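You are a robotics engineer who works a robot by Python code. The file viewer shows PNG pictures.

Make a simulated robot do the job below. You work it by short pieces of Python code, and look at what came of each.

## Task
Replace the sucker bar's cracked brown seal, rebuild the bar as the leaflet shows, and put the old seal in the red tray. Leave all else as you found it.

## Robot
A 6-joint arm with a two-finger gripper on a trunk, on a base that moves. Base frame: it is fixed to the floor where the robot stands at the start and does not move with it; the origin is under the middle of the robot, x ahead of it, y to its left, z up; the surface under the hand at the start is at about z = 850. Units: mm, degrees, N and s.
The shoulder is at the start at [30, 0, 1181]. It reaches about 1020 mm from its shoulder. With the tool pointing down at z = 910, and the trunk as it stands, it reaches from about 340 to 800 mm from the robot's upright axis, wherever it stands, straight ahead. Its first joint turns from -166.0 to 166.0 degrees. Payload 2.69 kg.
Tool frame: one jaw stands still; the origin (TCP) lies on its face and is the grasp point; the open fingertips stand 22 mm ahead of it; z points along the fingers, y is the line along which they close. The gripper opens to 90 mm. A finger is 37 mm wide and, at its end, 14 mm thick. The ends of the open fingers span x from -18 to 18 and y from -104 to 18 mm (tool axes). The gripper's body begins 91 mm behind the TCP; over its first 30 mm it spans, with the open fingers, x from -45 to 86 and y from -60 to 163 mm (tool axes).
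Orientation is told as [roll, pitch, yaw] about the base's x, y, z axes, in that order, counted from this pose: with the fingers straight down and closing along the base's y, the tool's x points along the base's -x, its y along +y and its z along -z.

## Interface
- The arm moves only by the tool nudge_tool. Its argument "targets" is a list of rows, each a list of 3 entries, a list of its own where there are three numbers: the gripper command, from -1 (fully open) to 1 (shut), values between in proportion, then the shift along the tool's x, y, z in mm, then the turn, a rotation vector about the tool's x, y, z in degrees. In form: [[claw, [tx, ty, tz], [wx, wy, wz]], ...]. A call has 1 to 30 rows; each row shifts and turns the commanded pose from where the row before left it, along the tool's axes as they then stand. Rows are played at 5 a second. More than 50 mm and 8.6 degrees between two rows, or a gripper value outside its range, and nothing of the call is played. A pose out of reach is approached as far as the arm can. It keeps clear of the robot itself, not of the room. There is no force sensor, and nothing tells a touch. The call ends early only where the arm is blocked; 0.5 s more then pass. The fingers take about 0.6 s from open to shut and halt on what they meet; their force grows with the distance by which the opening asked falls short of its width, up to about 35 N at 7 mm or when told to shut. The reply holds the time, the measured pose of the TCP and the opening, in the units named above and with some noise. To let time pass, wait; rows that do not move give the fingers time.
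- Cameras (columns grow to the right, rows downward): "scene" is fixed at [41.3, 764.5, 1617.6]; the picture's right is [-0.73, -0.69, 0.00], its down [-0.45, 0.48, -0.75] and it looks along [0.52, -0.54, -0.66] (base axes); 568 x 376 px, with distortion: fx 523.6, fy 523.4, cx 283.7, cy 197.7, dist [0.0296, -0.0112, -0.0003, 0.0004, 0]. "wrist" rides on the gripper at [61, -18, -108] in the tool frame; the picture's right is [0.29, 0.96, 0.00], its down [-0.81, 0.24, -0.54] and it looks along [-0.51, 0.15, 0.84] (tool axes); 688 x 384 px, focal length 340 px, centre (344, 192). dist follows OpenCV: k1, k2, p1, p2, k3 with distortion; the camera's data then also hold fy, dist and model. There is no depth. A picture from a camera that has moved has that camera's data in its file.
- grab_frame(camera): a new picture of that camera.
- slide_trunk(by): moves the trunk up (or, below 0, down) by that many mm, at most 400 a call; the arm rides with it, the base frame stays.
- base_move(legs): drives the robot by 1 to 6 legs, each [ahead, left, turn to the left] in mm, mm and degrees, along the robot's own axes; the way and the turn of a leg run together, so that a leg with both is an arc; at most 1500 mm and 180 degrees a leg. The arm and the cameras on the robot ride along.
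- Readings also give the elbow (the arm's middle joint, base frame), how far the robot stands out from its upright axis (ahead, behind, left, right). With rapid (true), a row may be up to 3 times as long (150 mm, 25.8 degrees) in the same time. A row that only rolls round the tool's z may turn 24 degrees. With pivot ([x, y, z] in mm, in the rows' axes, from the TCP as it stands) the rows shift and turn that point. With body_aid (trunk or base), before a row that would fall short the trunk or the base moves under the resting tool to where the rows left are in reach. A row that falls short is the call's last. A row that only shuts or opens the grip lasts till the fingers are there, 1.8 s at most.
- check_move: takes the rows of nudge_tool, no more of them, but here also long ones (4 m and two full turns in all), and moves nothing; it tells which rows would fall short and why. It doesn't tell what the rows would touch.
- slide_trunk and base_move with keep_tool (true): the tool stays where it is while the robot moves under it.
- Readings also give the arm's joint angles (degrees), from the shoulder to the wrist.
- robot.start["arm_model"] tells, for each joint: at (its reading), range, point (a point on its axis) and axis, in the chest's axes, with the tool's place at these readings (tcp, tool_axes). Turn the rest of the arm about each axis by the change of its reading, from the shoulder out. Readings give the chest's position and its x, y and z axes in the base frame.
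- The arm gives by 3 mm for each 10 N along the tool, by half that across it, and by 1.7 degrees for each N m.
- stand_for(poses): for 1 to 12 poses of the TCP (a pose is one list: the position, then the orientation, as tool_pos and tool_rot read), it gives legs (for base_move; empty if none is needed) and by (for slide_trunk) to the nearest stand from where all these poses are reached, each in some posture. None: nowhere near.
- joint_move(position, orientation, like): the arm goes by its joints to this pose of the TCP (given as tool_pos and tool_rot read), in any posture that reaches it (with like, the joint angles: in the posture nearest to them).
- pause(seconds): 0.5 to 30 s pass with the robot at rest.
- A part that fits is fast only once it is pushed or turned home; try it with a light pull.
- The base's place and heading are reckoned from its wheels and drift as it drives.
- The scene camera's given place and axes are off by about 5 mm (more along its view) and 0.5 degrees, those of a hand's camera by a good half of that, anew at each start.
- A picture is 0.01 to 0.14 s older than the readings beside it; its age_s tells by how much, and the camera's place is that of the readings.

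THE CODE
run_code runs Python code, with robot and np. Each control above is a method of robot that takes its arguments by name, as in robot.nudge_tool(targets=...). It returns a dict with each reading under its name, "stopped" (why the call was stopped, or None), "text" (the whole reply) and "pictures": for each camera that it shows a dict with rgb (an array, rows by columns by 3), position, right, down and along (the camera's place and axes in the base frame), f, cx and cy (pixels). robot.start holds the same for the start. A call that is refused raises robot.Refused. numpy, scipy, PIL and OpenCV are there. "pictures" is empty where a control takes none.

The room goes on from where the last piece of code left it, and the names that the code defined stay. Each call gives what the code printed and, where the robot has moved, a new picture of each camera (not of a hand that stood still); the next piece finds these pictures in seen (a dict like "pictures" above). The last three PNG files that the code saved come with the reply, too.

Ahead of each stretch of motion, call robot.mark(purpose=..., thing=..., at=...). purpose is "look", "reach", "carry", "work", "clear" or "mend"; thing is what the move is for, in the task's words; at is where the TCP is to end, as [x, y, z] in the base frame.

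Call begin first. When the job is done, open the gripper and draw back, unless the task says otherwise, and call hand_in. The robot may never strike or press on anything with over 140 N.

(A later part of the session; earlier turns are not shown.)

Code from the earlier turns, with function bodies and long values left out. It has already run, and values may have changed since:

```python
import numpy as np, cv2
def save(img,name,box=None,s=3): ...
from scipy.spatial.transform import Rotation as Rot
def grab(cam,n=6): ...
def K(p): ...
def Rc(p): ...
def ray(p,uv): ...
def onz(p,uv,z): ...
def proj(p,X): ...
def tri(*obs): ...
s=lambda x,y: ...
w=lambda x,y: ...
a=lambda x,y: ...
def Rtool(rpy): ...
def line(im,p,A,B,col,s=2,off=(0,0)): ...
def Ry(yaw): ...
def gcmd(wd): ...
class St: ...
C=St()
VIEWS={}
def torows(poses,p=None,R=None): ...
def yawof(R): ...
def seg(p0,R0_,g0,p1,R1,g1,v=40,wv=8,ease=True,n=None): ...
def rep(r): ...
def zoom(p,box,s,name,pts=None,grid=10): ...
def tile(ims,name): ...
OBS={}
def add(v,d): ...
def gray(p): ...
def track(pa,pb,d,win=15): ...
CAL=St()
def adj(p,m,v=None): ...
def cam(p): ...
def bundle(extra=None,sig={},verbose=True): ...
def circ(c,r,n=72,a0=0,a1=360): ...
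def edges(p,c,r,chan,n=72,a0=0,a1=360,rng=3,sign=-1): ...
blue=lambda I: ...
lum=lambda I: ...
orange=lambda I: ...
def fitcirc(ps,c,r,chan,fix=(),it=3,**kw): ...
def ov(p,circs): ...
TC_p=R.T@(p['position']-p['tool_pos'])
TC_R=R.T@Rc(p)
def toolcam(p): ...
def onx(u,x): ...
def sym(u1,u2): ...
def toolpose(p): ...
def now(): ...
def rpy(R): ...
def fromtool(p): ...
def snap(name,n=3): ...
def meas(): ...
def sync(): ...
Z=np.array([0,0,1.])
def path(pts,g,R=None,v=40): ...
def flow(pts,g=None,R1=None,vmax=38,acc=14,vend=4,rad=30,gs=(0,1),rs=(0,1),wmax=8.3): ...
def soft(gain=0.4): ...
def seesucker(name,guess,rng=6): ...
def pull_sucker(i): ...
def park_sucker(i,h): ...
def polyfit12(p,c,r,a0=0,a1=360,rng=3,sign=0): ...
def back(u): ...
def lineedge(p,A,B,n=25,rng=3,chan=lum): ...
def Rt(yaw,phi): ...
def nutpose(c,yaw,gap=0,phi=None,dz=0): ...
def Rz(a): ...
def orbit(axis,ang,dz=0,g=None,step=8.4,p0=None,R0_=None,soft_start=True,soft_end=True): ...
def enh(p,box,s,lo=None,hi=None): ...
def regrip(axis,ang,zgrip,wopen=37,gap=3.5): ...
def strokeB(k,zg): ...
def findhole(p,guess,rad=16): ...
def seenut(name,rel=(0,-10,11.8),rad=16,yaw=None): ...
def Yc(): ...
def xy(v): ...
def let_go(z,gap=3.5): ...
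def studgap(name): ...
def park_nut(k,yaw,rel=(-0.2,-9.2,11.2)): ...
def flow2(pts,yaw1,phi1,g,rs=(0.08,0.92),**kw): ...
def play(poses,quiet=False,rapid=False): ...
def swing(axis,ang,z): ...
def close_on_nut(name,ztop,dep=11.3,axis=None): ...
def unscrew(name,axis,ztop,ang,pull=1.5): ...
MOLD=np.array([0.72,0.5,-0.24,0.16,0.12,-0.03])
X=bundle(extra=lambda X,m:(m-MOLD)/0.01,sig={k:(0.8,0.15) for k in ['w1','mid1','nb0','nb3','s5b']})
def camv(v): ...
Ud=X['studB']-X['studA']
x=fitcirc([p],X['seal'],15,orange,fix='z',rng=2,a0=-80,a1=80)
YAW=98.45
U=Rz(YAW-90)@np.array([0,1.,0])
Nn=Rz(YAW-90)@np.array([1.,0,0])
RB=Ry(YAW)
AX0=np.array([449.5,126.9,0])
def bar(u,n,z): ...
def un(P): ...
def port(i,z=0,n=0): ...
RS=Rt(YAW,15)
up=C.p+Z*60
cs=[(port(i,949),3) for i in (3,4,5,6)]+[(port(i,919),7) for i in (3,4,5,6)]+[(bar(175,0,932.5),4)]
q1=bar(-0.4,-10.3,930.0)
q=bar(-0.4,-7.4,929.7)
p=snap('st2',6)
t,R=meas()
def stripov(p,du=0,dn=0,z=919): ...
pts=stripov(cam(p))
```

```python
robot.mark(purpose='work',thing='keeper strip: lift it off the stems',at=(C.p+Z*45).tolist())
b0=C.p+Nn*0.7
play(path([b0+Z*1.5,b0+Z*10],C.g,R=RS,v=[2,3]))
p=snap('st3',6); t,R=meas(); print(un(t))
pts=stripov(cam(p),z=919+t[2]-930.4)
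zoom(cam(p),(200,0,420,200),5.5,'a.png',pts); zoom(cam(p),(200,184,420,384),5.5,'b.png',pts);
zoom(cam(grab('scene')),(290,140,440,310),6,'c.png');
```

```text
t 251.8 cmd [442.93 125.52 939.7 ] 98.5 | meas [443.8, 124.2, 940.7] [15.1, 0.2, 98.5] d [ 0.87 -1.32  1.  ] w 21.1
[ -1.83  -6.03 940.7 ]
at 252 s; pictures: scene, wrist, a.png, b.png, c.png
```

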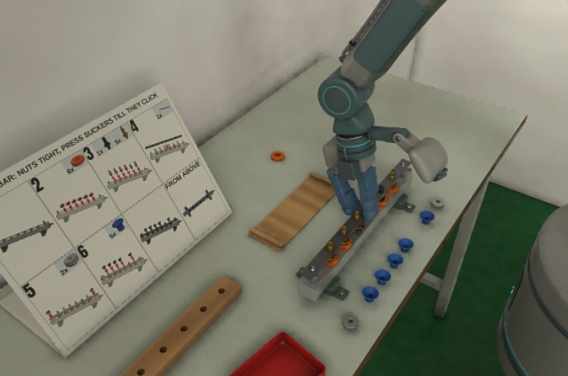

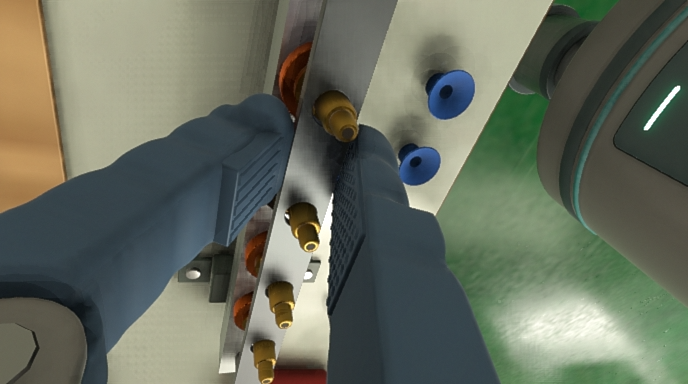

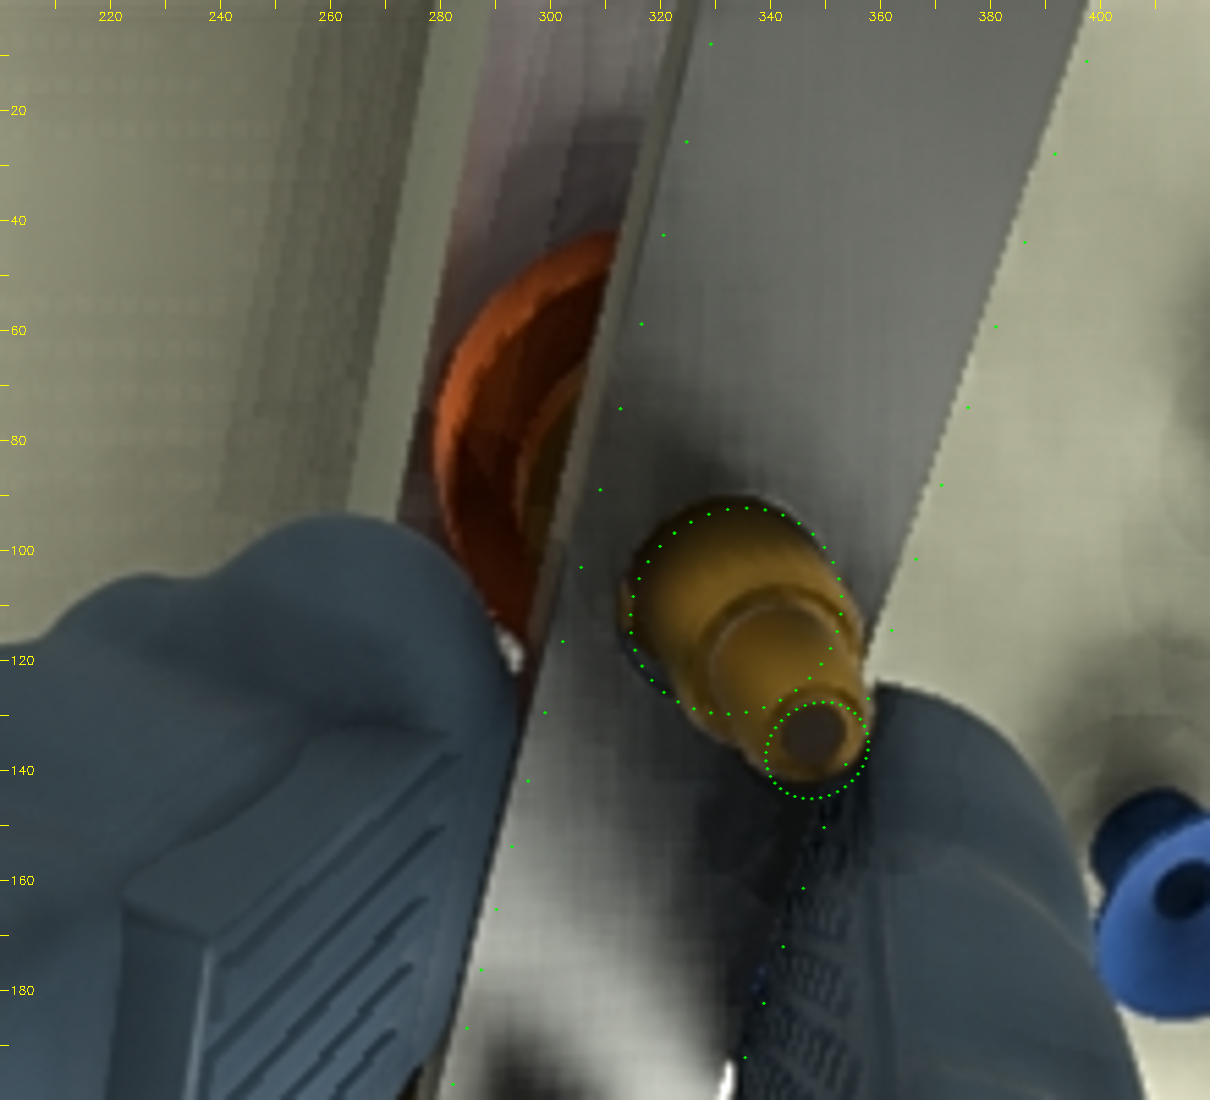

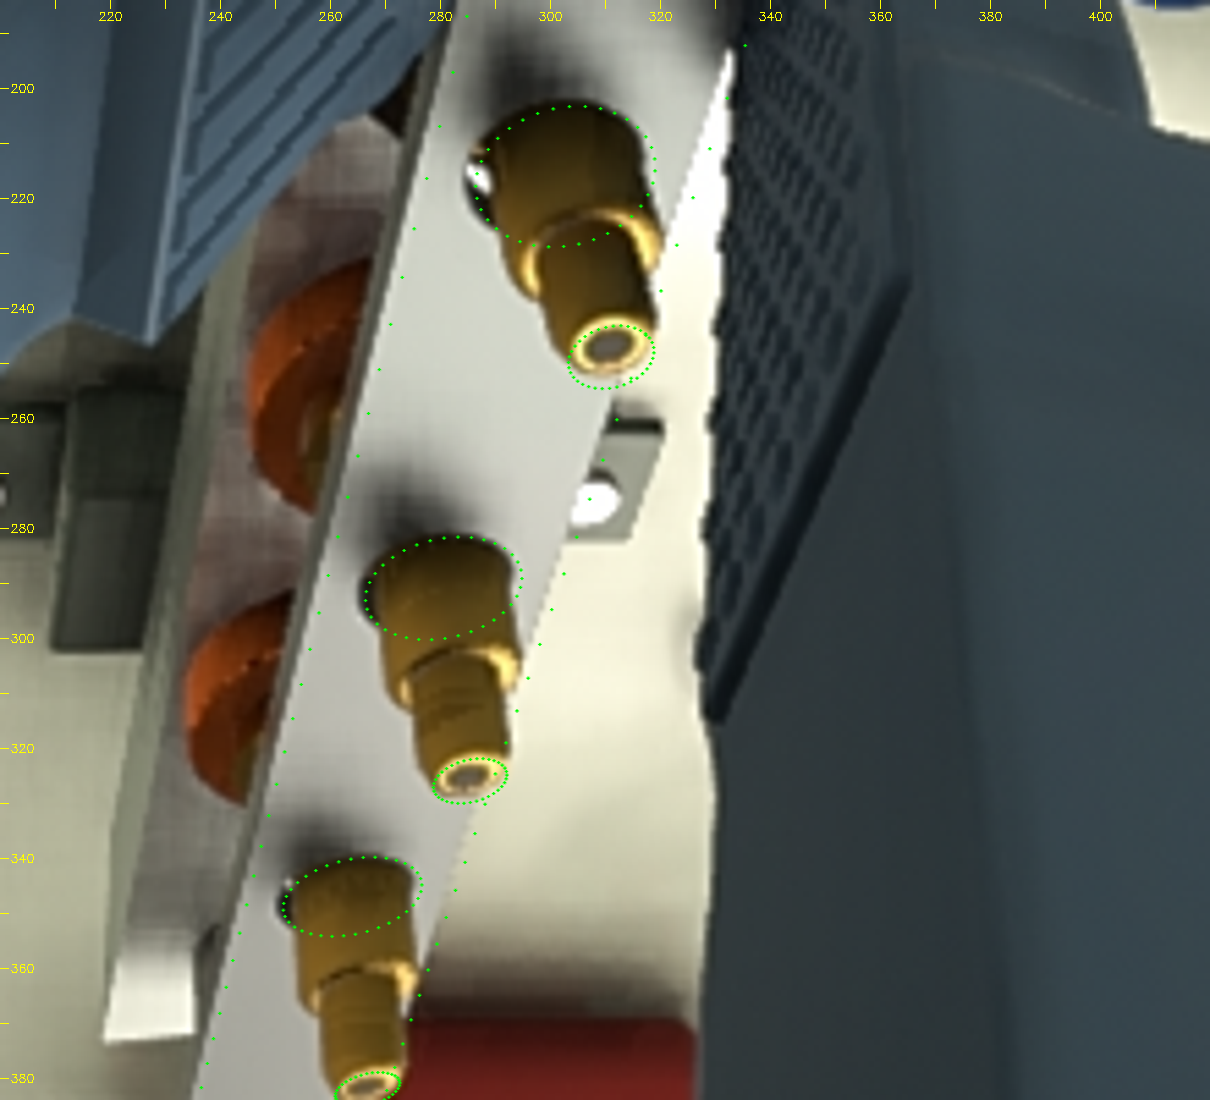

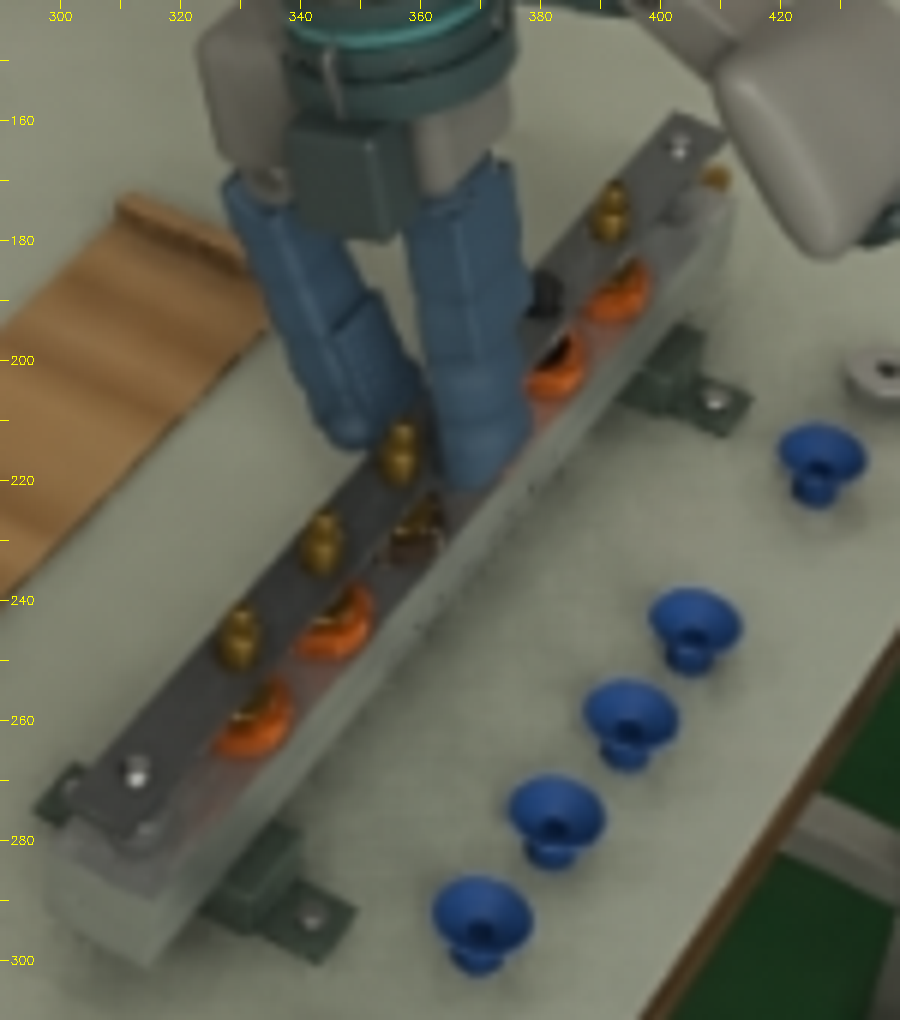

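```python
b0=C.p-Nn*0.35
play(path([b0+Z*2,b0+Z*19],C.g,R=RS,v=[2,4.5]))
p=snap('st4',6); t,R=meas(); print(un(t))
pts=stripov(cam(p),z=919+t[2]-930.4)
zoom(cam(p),(200,40,420,384),4,'a.png',pts)
REF4=(C.p.copy(),t.copy())
top=C.p+Z*24; dst=C.p+Nn*150; dst[2]=929.7-(919-868)
robot.mark(purpose='carry',thing='keeper strip to the wooden rest',at=dst.tolist())
play(flow([top,top+Nn*150-Z*6,dst+Z*6],R1=RS,vmax=28,acc=8,rad=[12,40],vend=3))
p=snap('st5',4); t,R=meas(); print(un(t))
zoom(cam(grab('scene')),(200,130,400,300),6,'c.png');
```

```text
t 253.4 cmd [442.59 125.47 958.7 ] 98.5 | meas [442.8, 124.7, 960.2] [15.1, 0.2, 98.4] d [ 0.21 -0.77  1.5 ] w 21.1
[ -1.19  -6.95 960.2 ]
t 256.2 cmd [590.96 147.51 884.7 ] 98.5 | meas [591.6, 147.8, 885.2] [15.1, 0.2, 98.4] d [0.64 0.29 0.5 ] w 21.1
[ -0.21 143.63 885.2 ]
at 256 s; pictures: scene, wrist, a.png, c.png
```

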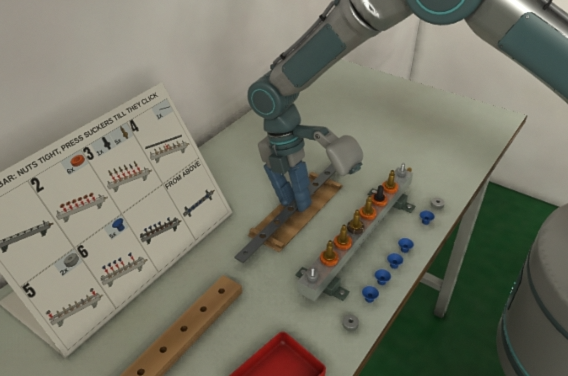

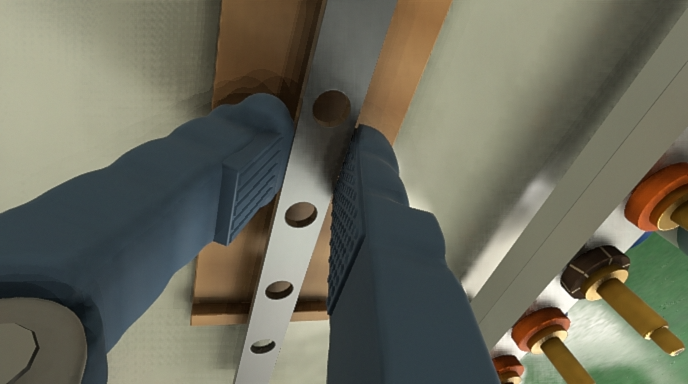

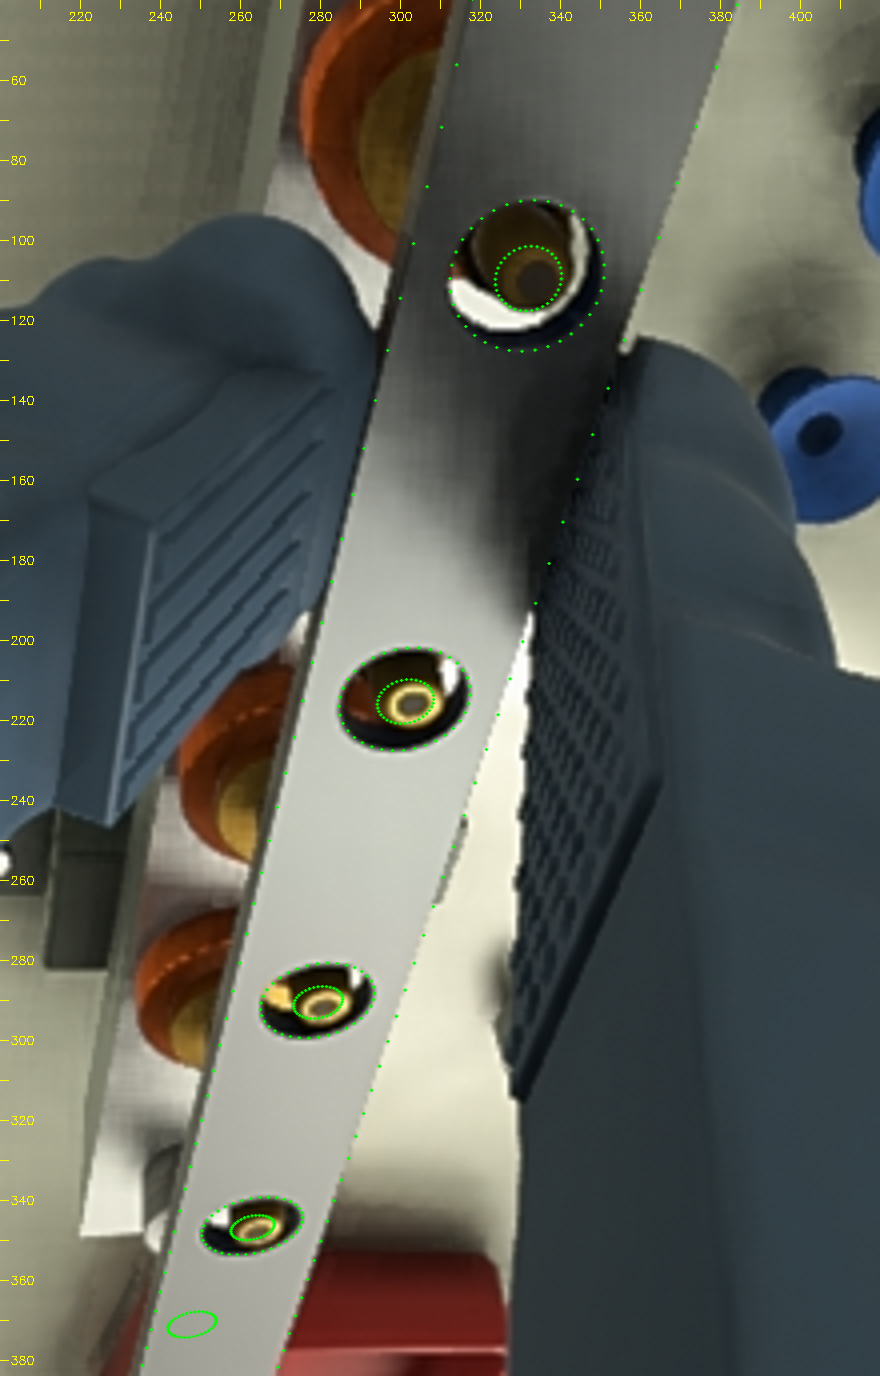

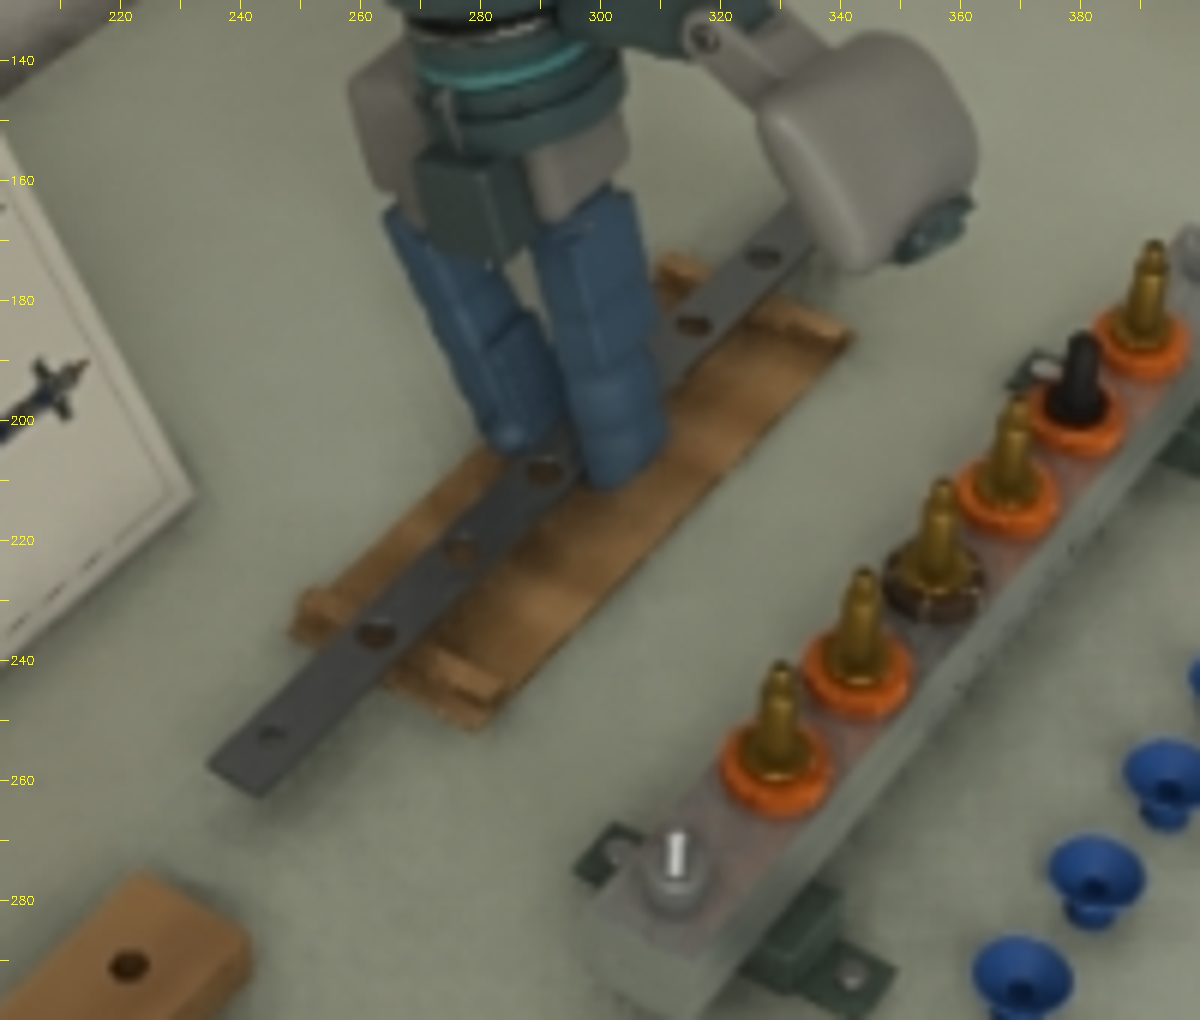

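```python
q=C.p.copy(); q[2]=878.2
play(path([q],C.g,R=RS,v=2.2)+[(q,RS,C.g)])
t,R=meas(); STRIP_SET=(t.copy(),q.copy()); print(un(t))
robot.mark(purpose='clear',thing='keeper strip',at=(q-Nn*3.5+Z*30).tolist())
play([(q,RS,gcmd(31)),(q-Nn*3.5+Z*1,RS,gcmd(31))])
p=snap('st6',6); t,R=meas(); print(un(t))
p=cam(p)
cs=[(port(4,949),3),(port(4,939),6),(port(4,910),6),(port(4,910),10),(port(4,907),15.5),(port(4,899),15.5)]
zoom(p,(540,230,688,370),8,'a.png',ov(p,cs));zoom(p,(540,230,688,370),8,'b.png');
```

```text
t 257.5 cmd [590.96 147.51 878.2 ] 98.5 | meas [592.8, 148.5, 879.2] [15.1, 0.2, 98.4] d [1.84 0.99 1.  ] w 21.1
[  0.31 144.92 879.2 ]
t 258.6 cmd [587.49 147.   879.2 ] 98.5 | meas [588.5, 148.0, 880.9] [14.7, 0.0, 98.5] d [1.01 1.   1.7 ] w 31.1
[  0.45 140.59 880.9 ]
at 259 s; pictures: scene, wrist, a.png, b.png
```

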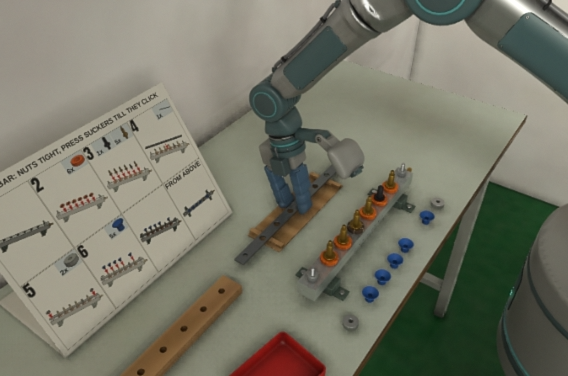

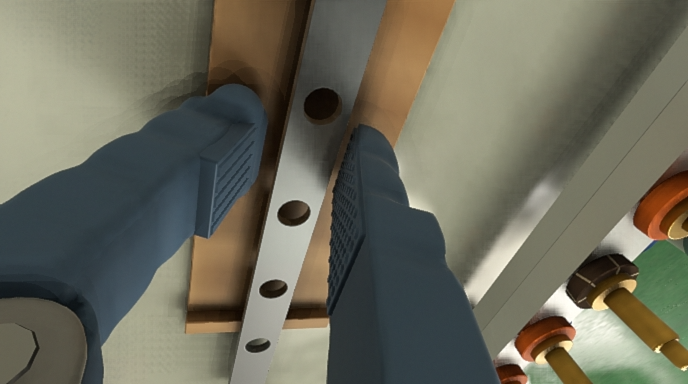

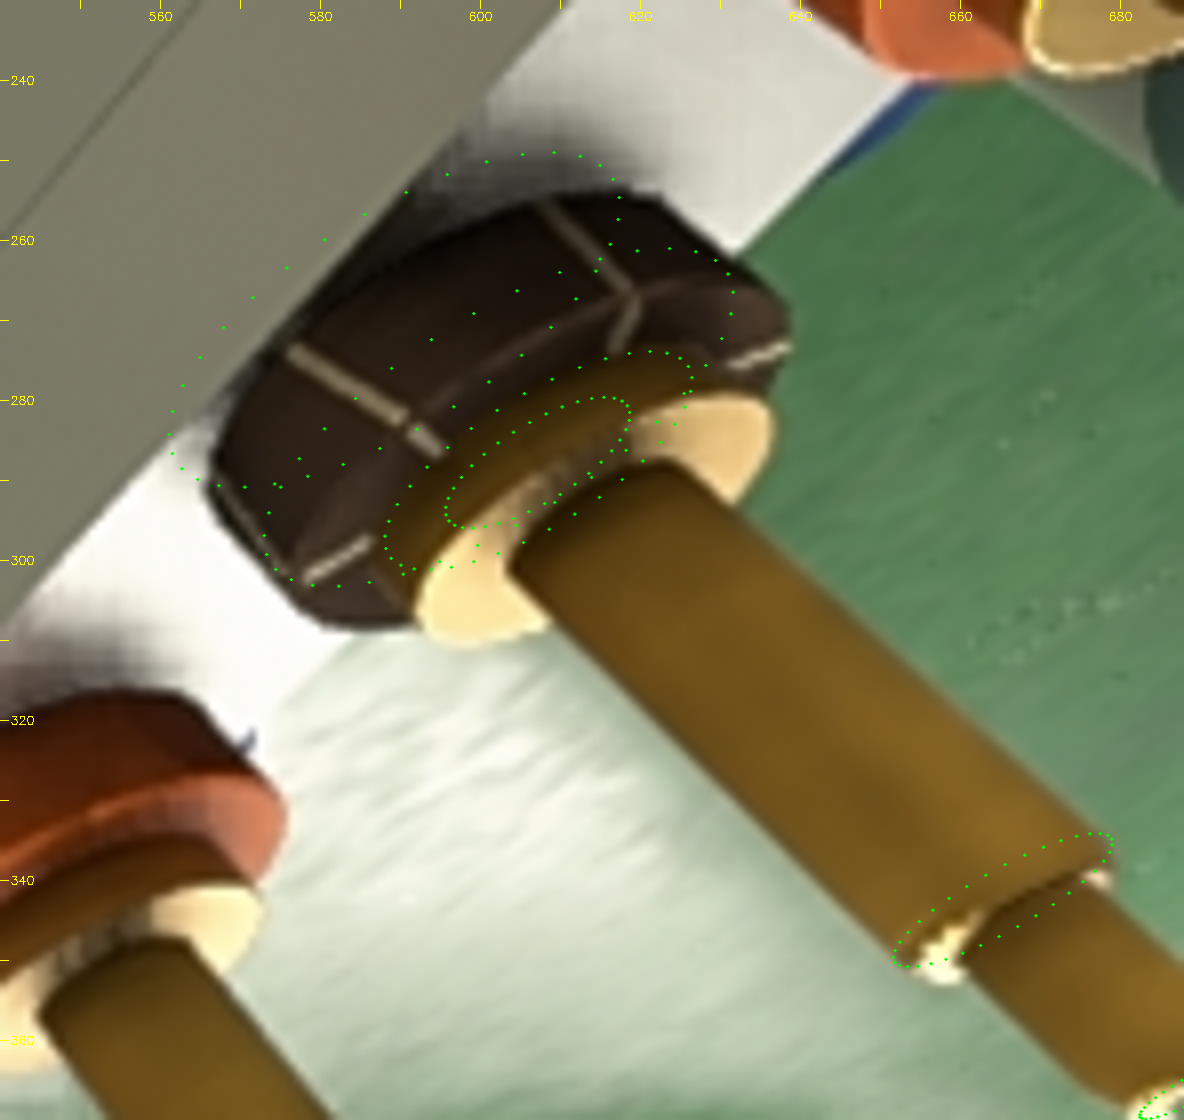

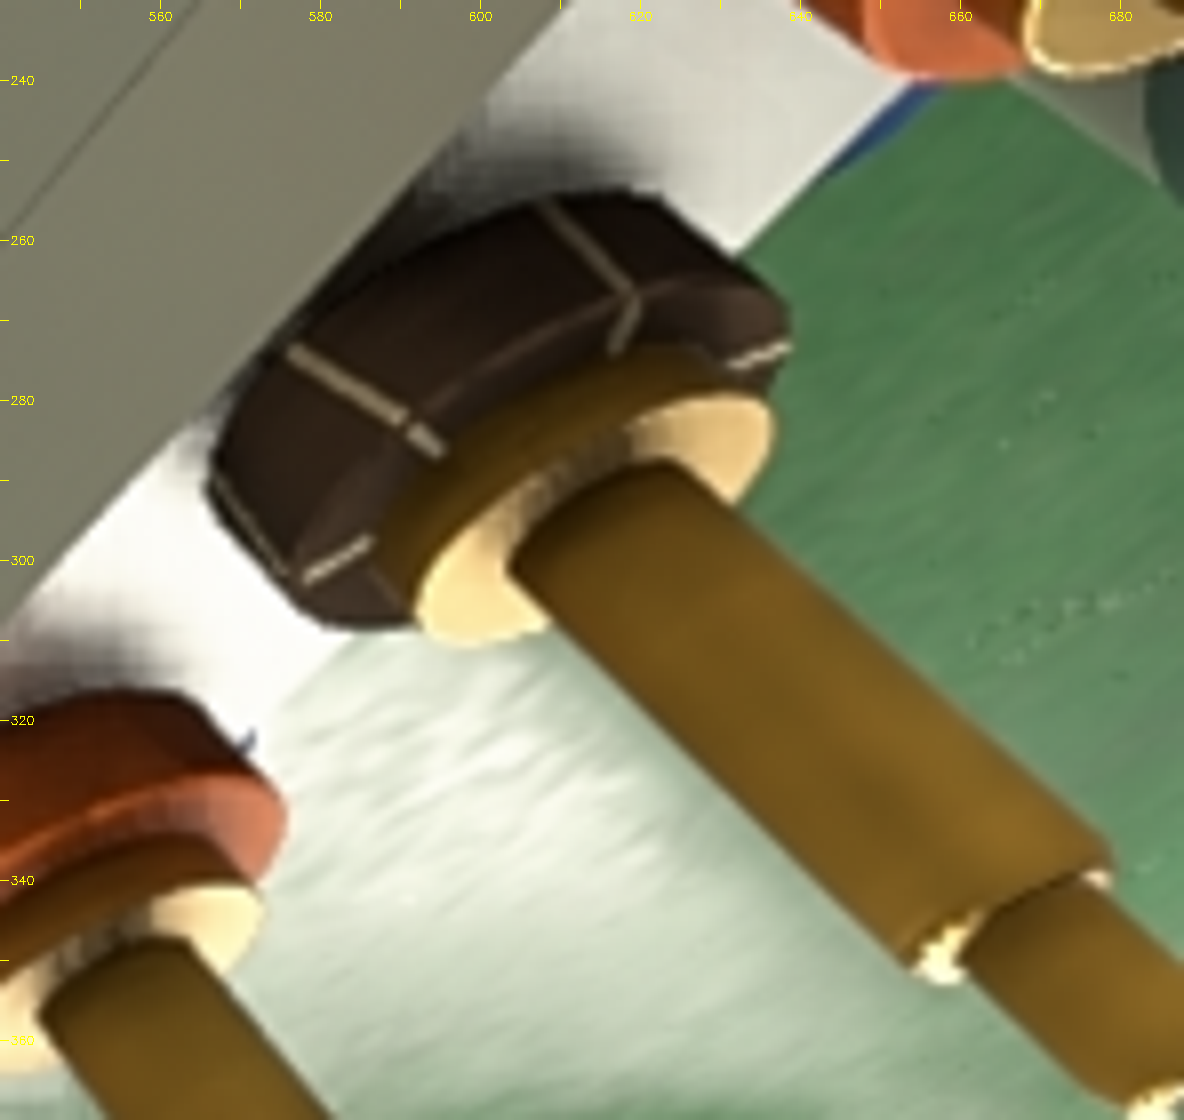

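```python
t,_=meas(); C.p=C.p+0.7*(t-C.p)
q=port(4,938.5,-8.0)
robot.mark(purpose='reach',thing='stem 4 (on the brown seal)',at=port(4,938.5,-4.7).tolist())
up=C.p+Z*50
play(flow([up,[up[0]-50,up[1]+5,992],[q[0],q[1],992],q],g=gcmd(24),R1=RB,rad=[25,40,16],rs=(0.15,0.75))+[(q,RB,gcmd(24))])
p=snap('sm0',5); t,R=meas(); print(un(t))
def stemtop(p,guess,z=None):
    x,e,n=fitcirc([p],guess,1.9,lum,fix='zr',rng=3,sign=1,n=24); return x[:3],e,n
cs=[(port(4,949.5),2),(port(4,939.5),6),(port(4,914),10),(port(4,910.3),15.5),(port(5,949.5),2),(port(5,910.3),15.5)]
zoom(cam(p),(240,80,400,300),6,'a.png',ov(cam(p),cs));
```

```text
t 261.0 cmd [438.06 149.46 938.5 ] 98.5 | meas [438.6, 148.6, 938.2] [-0.1, 0.4, 98.8] d [ 0.54 -0.86 -0.3 ] w 24.3
[ 23.07  -7.59 938.2 ]
at 261 s; pictures: scene, wrist, a.png
```

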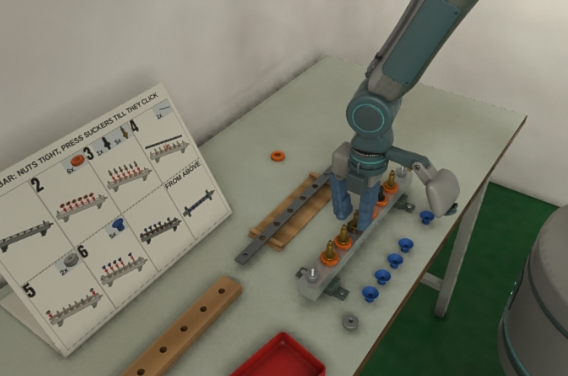

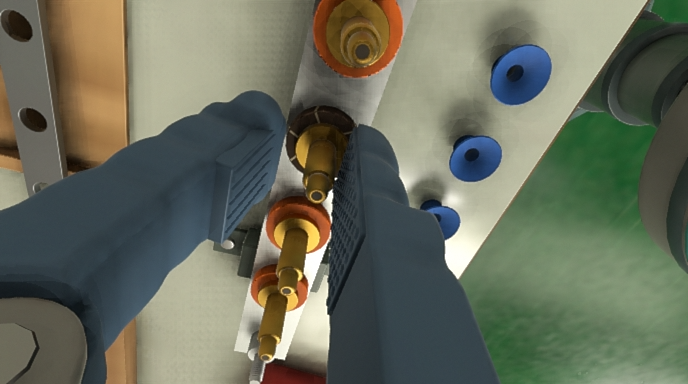

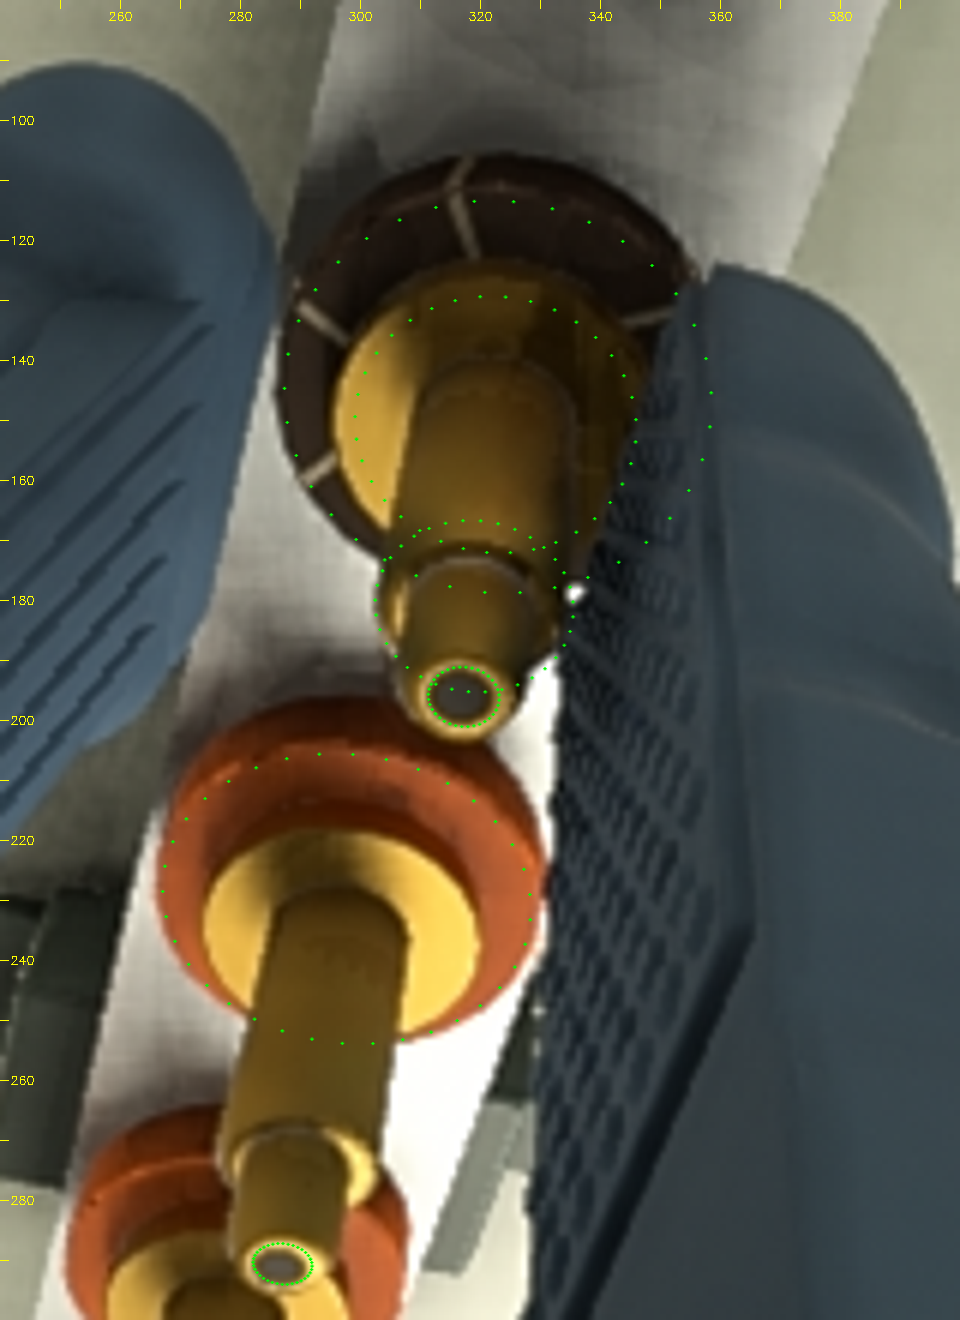

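```python
C.R=Rz(0.2)@Rot.from_euler('y',0.25,degrees=True).as_matrix()@C.R
q=C.p+Nn*2.5+U*0.7
play([(q,RB,gcmd(18)),(q,RB,gcmd(3))])
p=snap('sm1',5); t,R=meas(); print(un(t)); STEM_GRIP=(t.copy(),q.copy())
robot.mark(purpose='work',thing='stem 4: draw it out',at=(q+Z*40).tolist())
play(path([q+Z*12],C.g,v=4))
p=snap('sm2',5); t,R=meas(); print(un(t))
tile([zoom(cam(k),(270,90,370,220),7,None) for k in ('sm1','sm2')],'a.png')
zoom(cam(grab('scene')),(325,180,395,260),10,'c.png');
```

```text
t 261.9 cmd [440.43 150.52 938.5 ] 98.5 | meas [439.6, 150.2, 937.7] [-0.5, 0.1, 98.2] d [-0.83 -0.32 -0.8 ] w 10.6
[ 24.5   -6.37 937.7 ]
t 263.2 cmd [440.43 150.52 950.5 ] 98.5 | meas [439.8, 148.9, 949.6] [-0.6, 0.1, 98.2] d [-0.63 -1.62 -0.9 ] w 10.6
[ 23.19  -6.36 949.6 ]
at 263 s; pictures: scene, wrist, a.png, c.png
```

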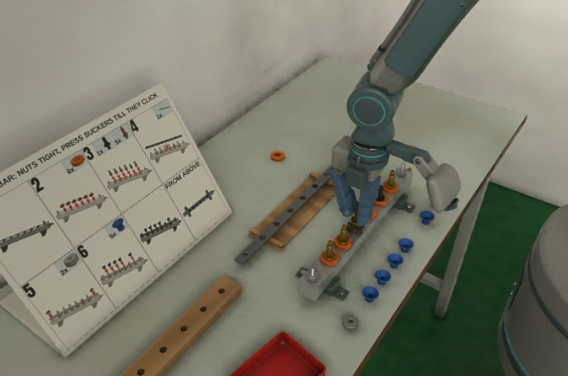

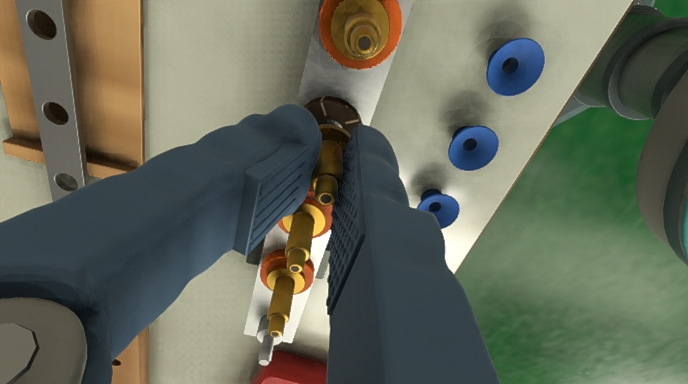

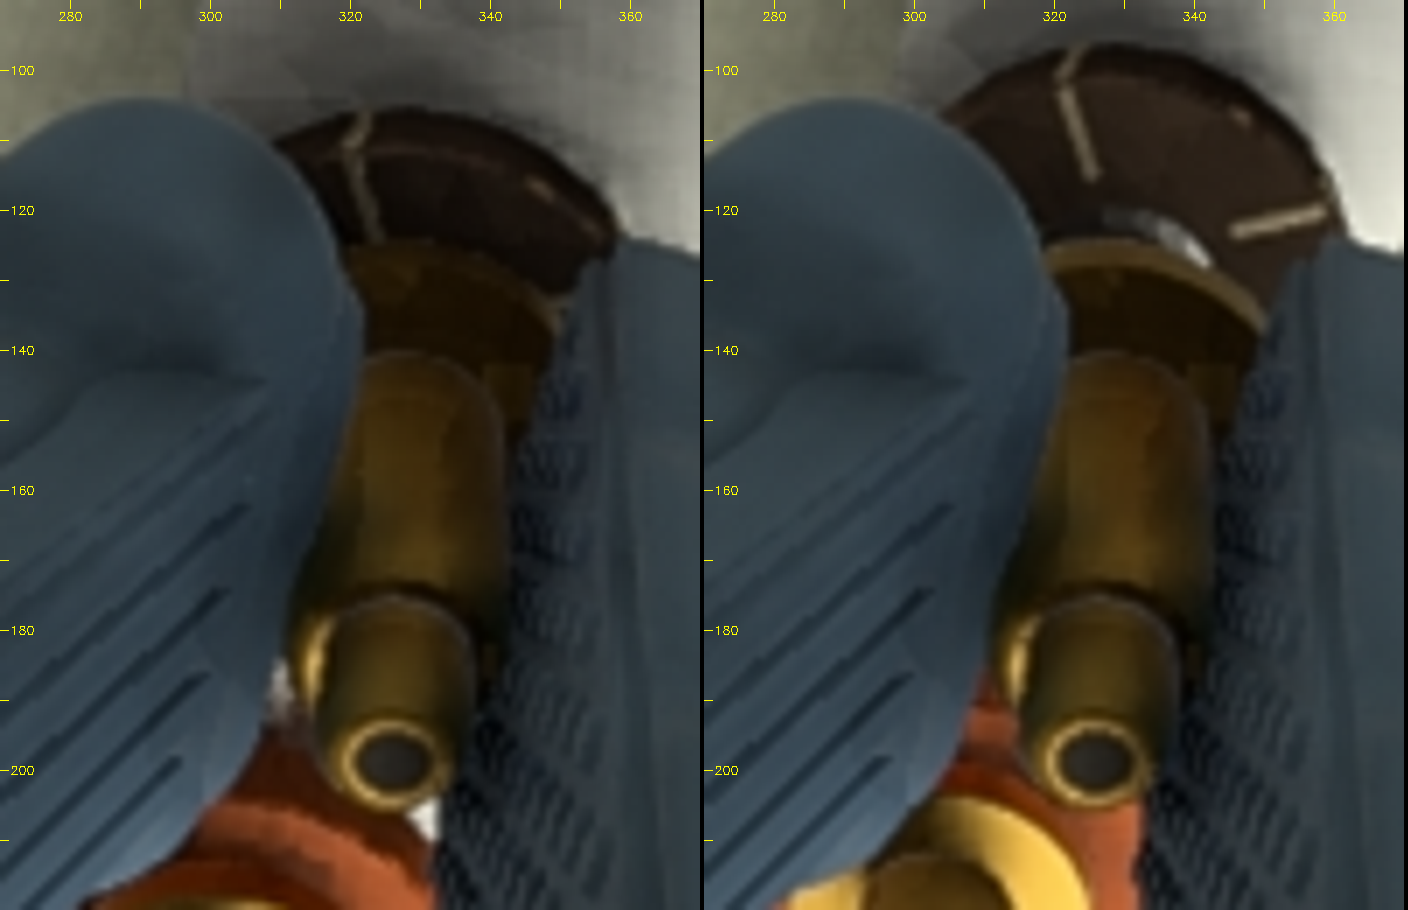

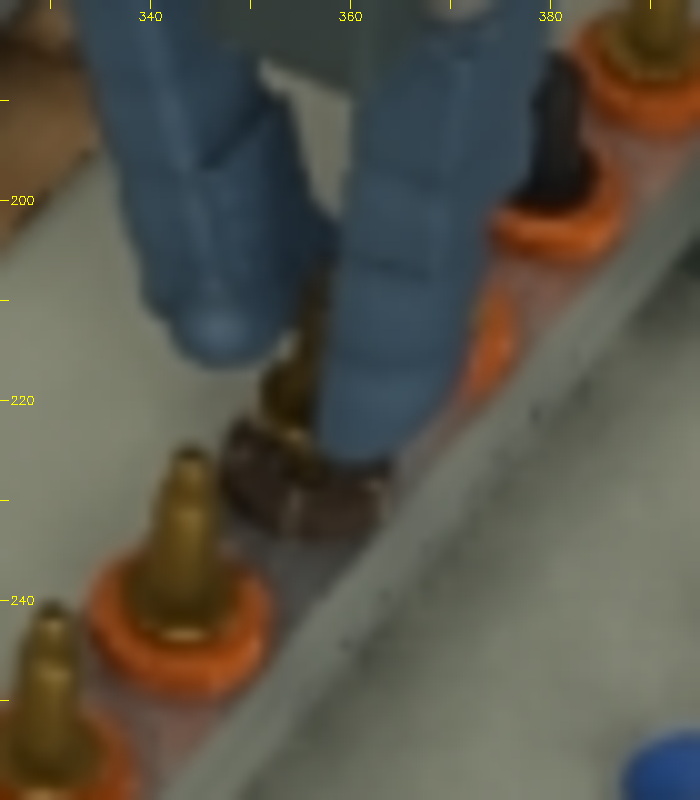

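```python
H1=np.array([538.4,413.5,871.8])
q=H1-RB@np.array([0,-5.3,0]); q[2]=940
robot.mark(purpose='carry',thing='stem 4 to the rack',at=[q[0],q[1],900])
up=C.p+Z*42
play(flow([up,up+Nn*75+U*25,[q[0],q[1],985],q],R1=RB,rad=[12,45,30])+[(q,RB,C.g)])
p=snap('sm3',6); t,R=meas()
S3=grab('scene',12); VIEWS['S3']=S3
zoom(cam(p),(270,60,380,280),5.5,'a.png',ov(cam(p),[(H1,5.5),(H1+U*48,5.5)]))
zoom(cam(S3),(185,225,255,305),12,'c.png',proj(cam(S3),[t+R@np.array([0,-5.3,z]) for z in (20,30,40,50,60)]+[H1]));
```

```text
t 266.3 cmd [533.16 412.72 940.  ] 98.5 | meas [534.2, 412.6, 939.1] [-0.6, 0.1, 98.2] d [ 1.04 -0.12 -0.9 ] w 10.6
at 266 s; pictures: scene, wrist, a.png, c.png
```

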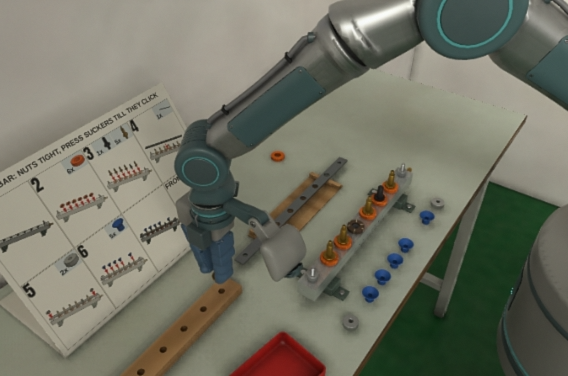

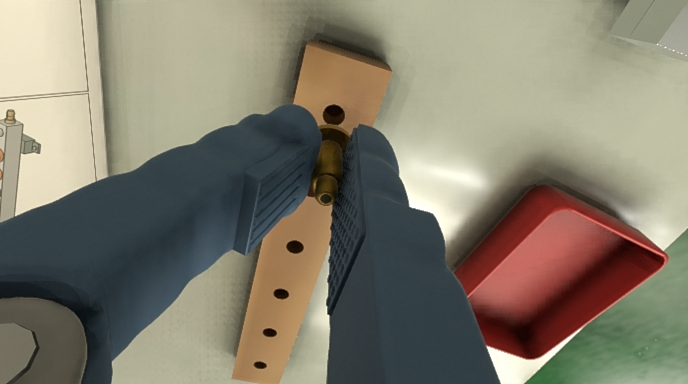

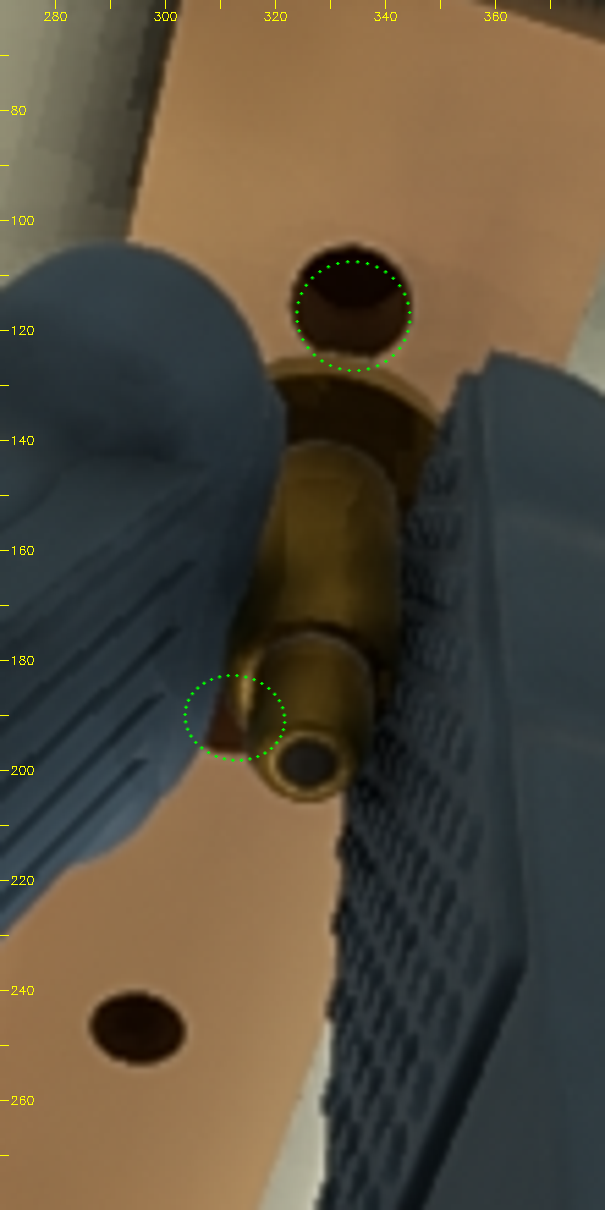

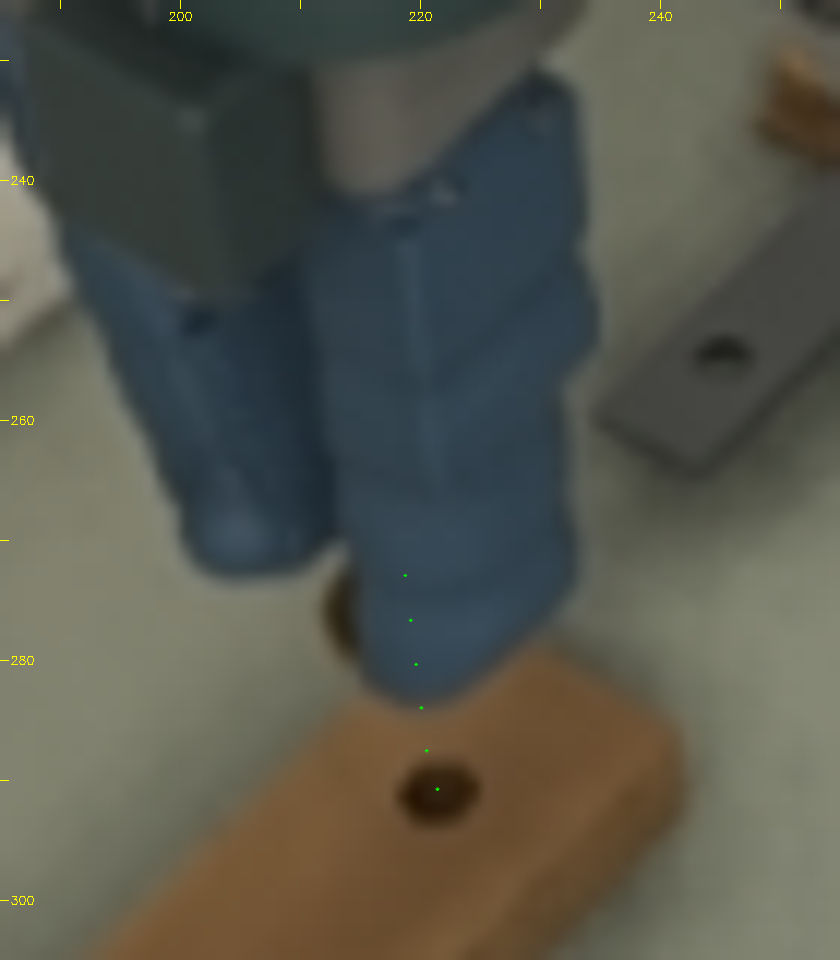

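```python
def tcam(name):
    "the picture with the camera in a frame that is the tool's, turned so that z is up (x,y,z)->(-x,y,-z)"
    p=VIEWS[name]; q=dict(p); F=np.diag([-1.,1,-1]); q['position']=F@TC_p; q['right'],q['down'],q['along']=(F@TC_R).T; return adj(q,CAL.m)
def stemaxis(name,show=None):
    p=tcam(name); F=np.array([-1,1,-1.])
    g=onz(p,(325.7,198.8),11.8)
    top=fitcirc([p],g,1.9,lum,fix='z',rng=2.5,sign=1,n=24)[0]
    E=edges(p,(top[0],top[1],-27.5),11,lum,n=24,a0=130,a1=215,rng=4,sign=0)
    col=fitcirc([p],(top[0],top[1],-23.7),11,lum,fix='zr',rng=2,sign=0,n=20,a0=135,a1=205)
    jn=fitcirc([p],(top[0],top[1],-23.7),6,lum,fix='zr',rng=2,sign=-1,n=20,a0=100,a1=240)
    print('top',top[:3]*F,top[3],'collar',col[0][:3]*F,col[1:],'junction',jn[0][:3]*F,jn[1:])
    if show: zoom(p,(300,110,360,215),11,show,ov(p,[(top[:3],top[3]),(col[0][:3],11),(jn[0][:3],6)]))
    return top[:3]*F,col[0][:3]*F,jn[0][:3]*F
stemaxis('sm3','a.png')
p=cam('sm3'); t,R=meas()
x,e,n=fitcirc([p],H1-U*1.3,5.5,lum,fix='z',rng=3,sign=1); print(x,e,n,'in tool',R.T@(x[:3]-t),'level',RB.T@(x[:3]-t))
print([fitcirc([p],H1+U*48*i,5.5,lum,fix='z',rng=3,sign=1)[0] for i in (2,3)])
# the stem before it was gripped, for comparison
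p0=tcam('sm0'); print(fitcirc([p0],onz(p0,(317.3,196),11.3),1.9,lum,fix='z',rng=2.5,sign=1,n=24)[0],fitcirc([p0],(0.5,-7.6,-24.2),11,lum,fix='zr',rng=2,sign=0,n=40,a0=135,a1=310))
```

```text
top [ -0.7   -4.62 -11.8 ] 1.8386730146362609 collar [-0.46 -4.92 23.7 ] (0.048401436897048455, 19) junction [-0.79 -5.05 23.7 ] (0.0483258786735985, 18)
[539.11 412.46 871.8    5.8 ] 0.06216483538383111 72 in tool [ 0.72 -4.13 67.35] level [ 0.86 -4.84 67.3 ]
[array([525.05, 507.78, 871.8 ,   5.78]), array([517.98, 555.48, 871.8 ,   5.66])]
[ 0.88 -7.77 11.3   1.86] (array([  0.85,  -7.93, -24.2 ,  11.  ]), 0.08902053342024097, 35)
at 266 s; pictures: a.png
```

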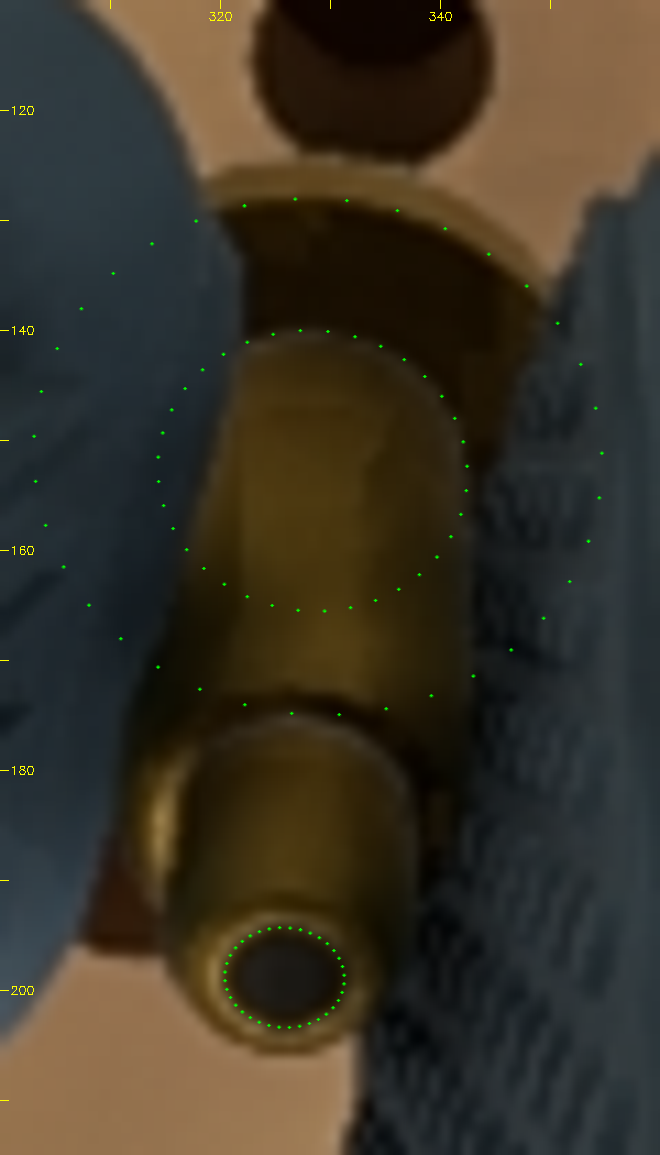

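```python
def syncR(g=0.8):
    _,R=meas(); C.R=C.R@Rot.from_rotvec(g*Rot.from_matrix(C.R.T@R).as_rotvec()).as_matrix()
hole=x[:3].copy(); TAIL=np.array([-0.6,-5.2,42])
sync()
q=hole-RB@TAIL; q[2]=921
play(seg(C.p,C.R,C.g,q,RB,C.g,n=3)+[(q,RB,C.g)])
p=snap('sm4',5); t,R=meas(); p=cam(p)
x2,e,n=fitcirc([p],hole,5.8,lum,fix='zr',rng=2,sign=1,a0=215,a1=345,n=24); print(x2,e,n,'tail',t+R@TAIL)
x3=fitcirc([p],hole+U*96,5.8,lum,fix='zr',rng=3,sign=1)[0]; print(x3[:3]-U*96)
zoom(p,(300,100,370,170),12,'a.png',ov(p,[(hole,5.8)]));
```

```text
t 267.4 cmd [534.05 411.11 921.  ] 98.5 | meas [534.4, 410.5, 920.4] [0.4, 0.1, 98.9] d [ 0.35 -0.61 -0.6 ] w 10.6
[539.54 411.99 871.8    5.8 ] 0.04463023487462969 23 tail [539.17 411.78 878.36]
[539.08 411.85 871.8 ]
at 267 s; pictures: scene, wrist, a.png
```

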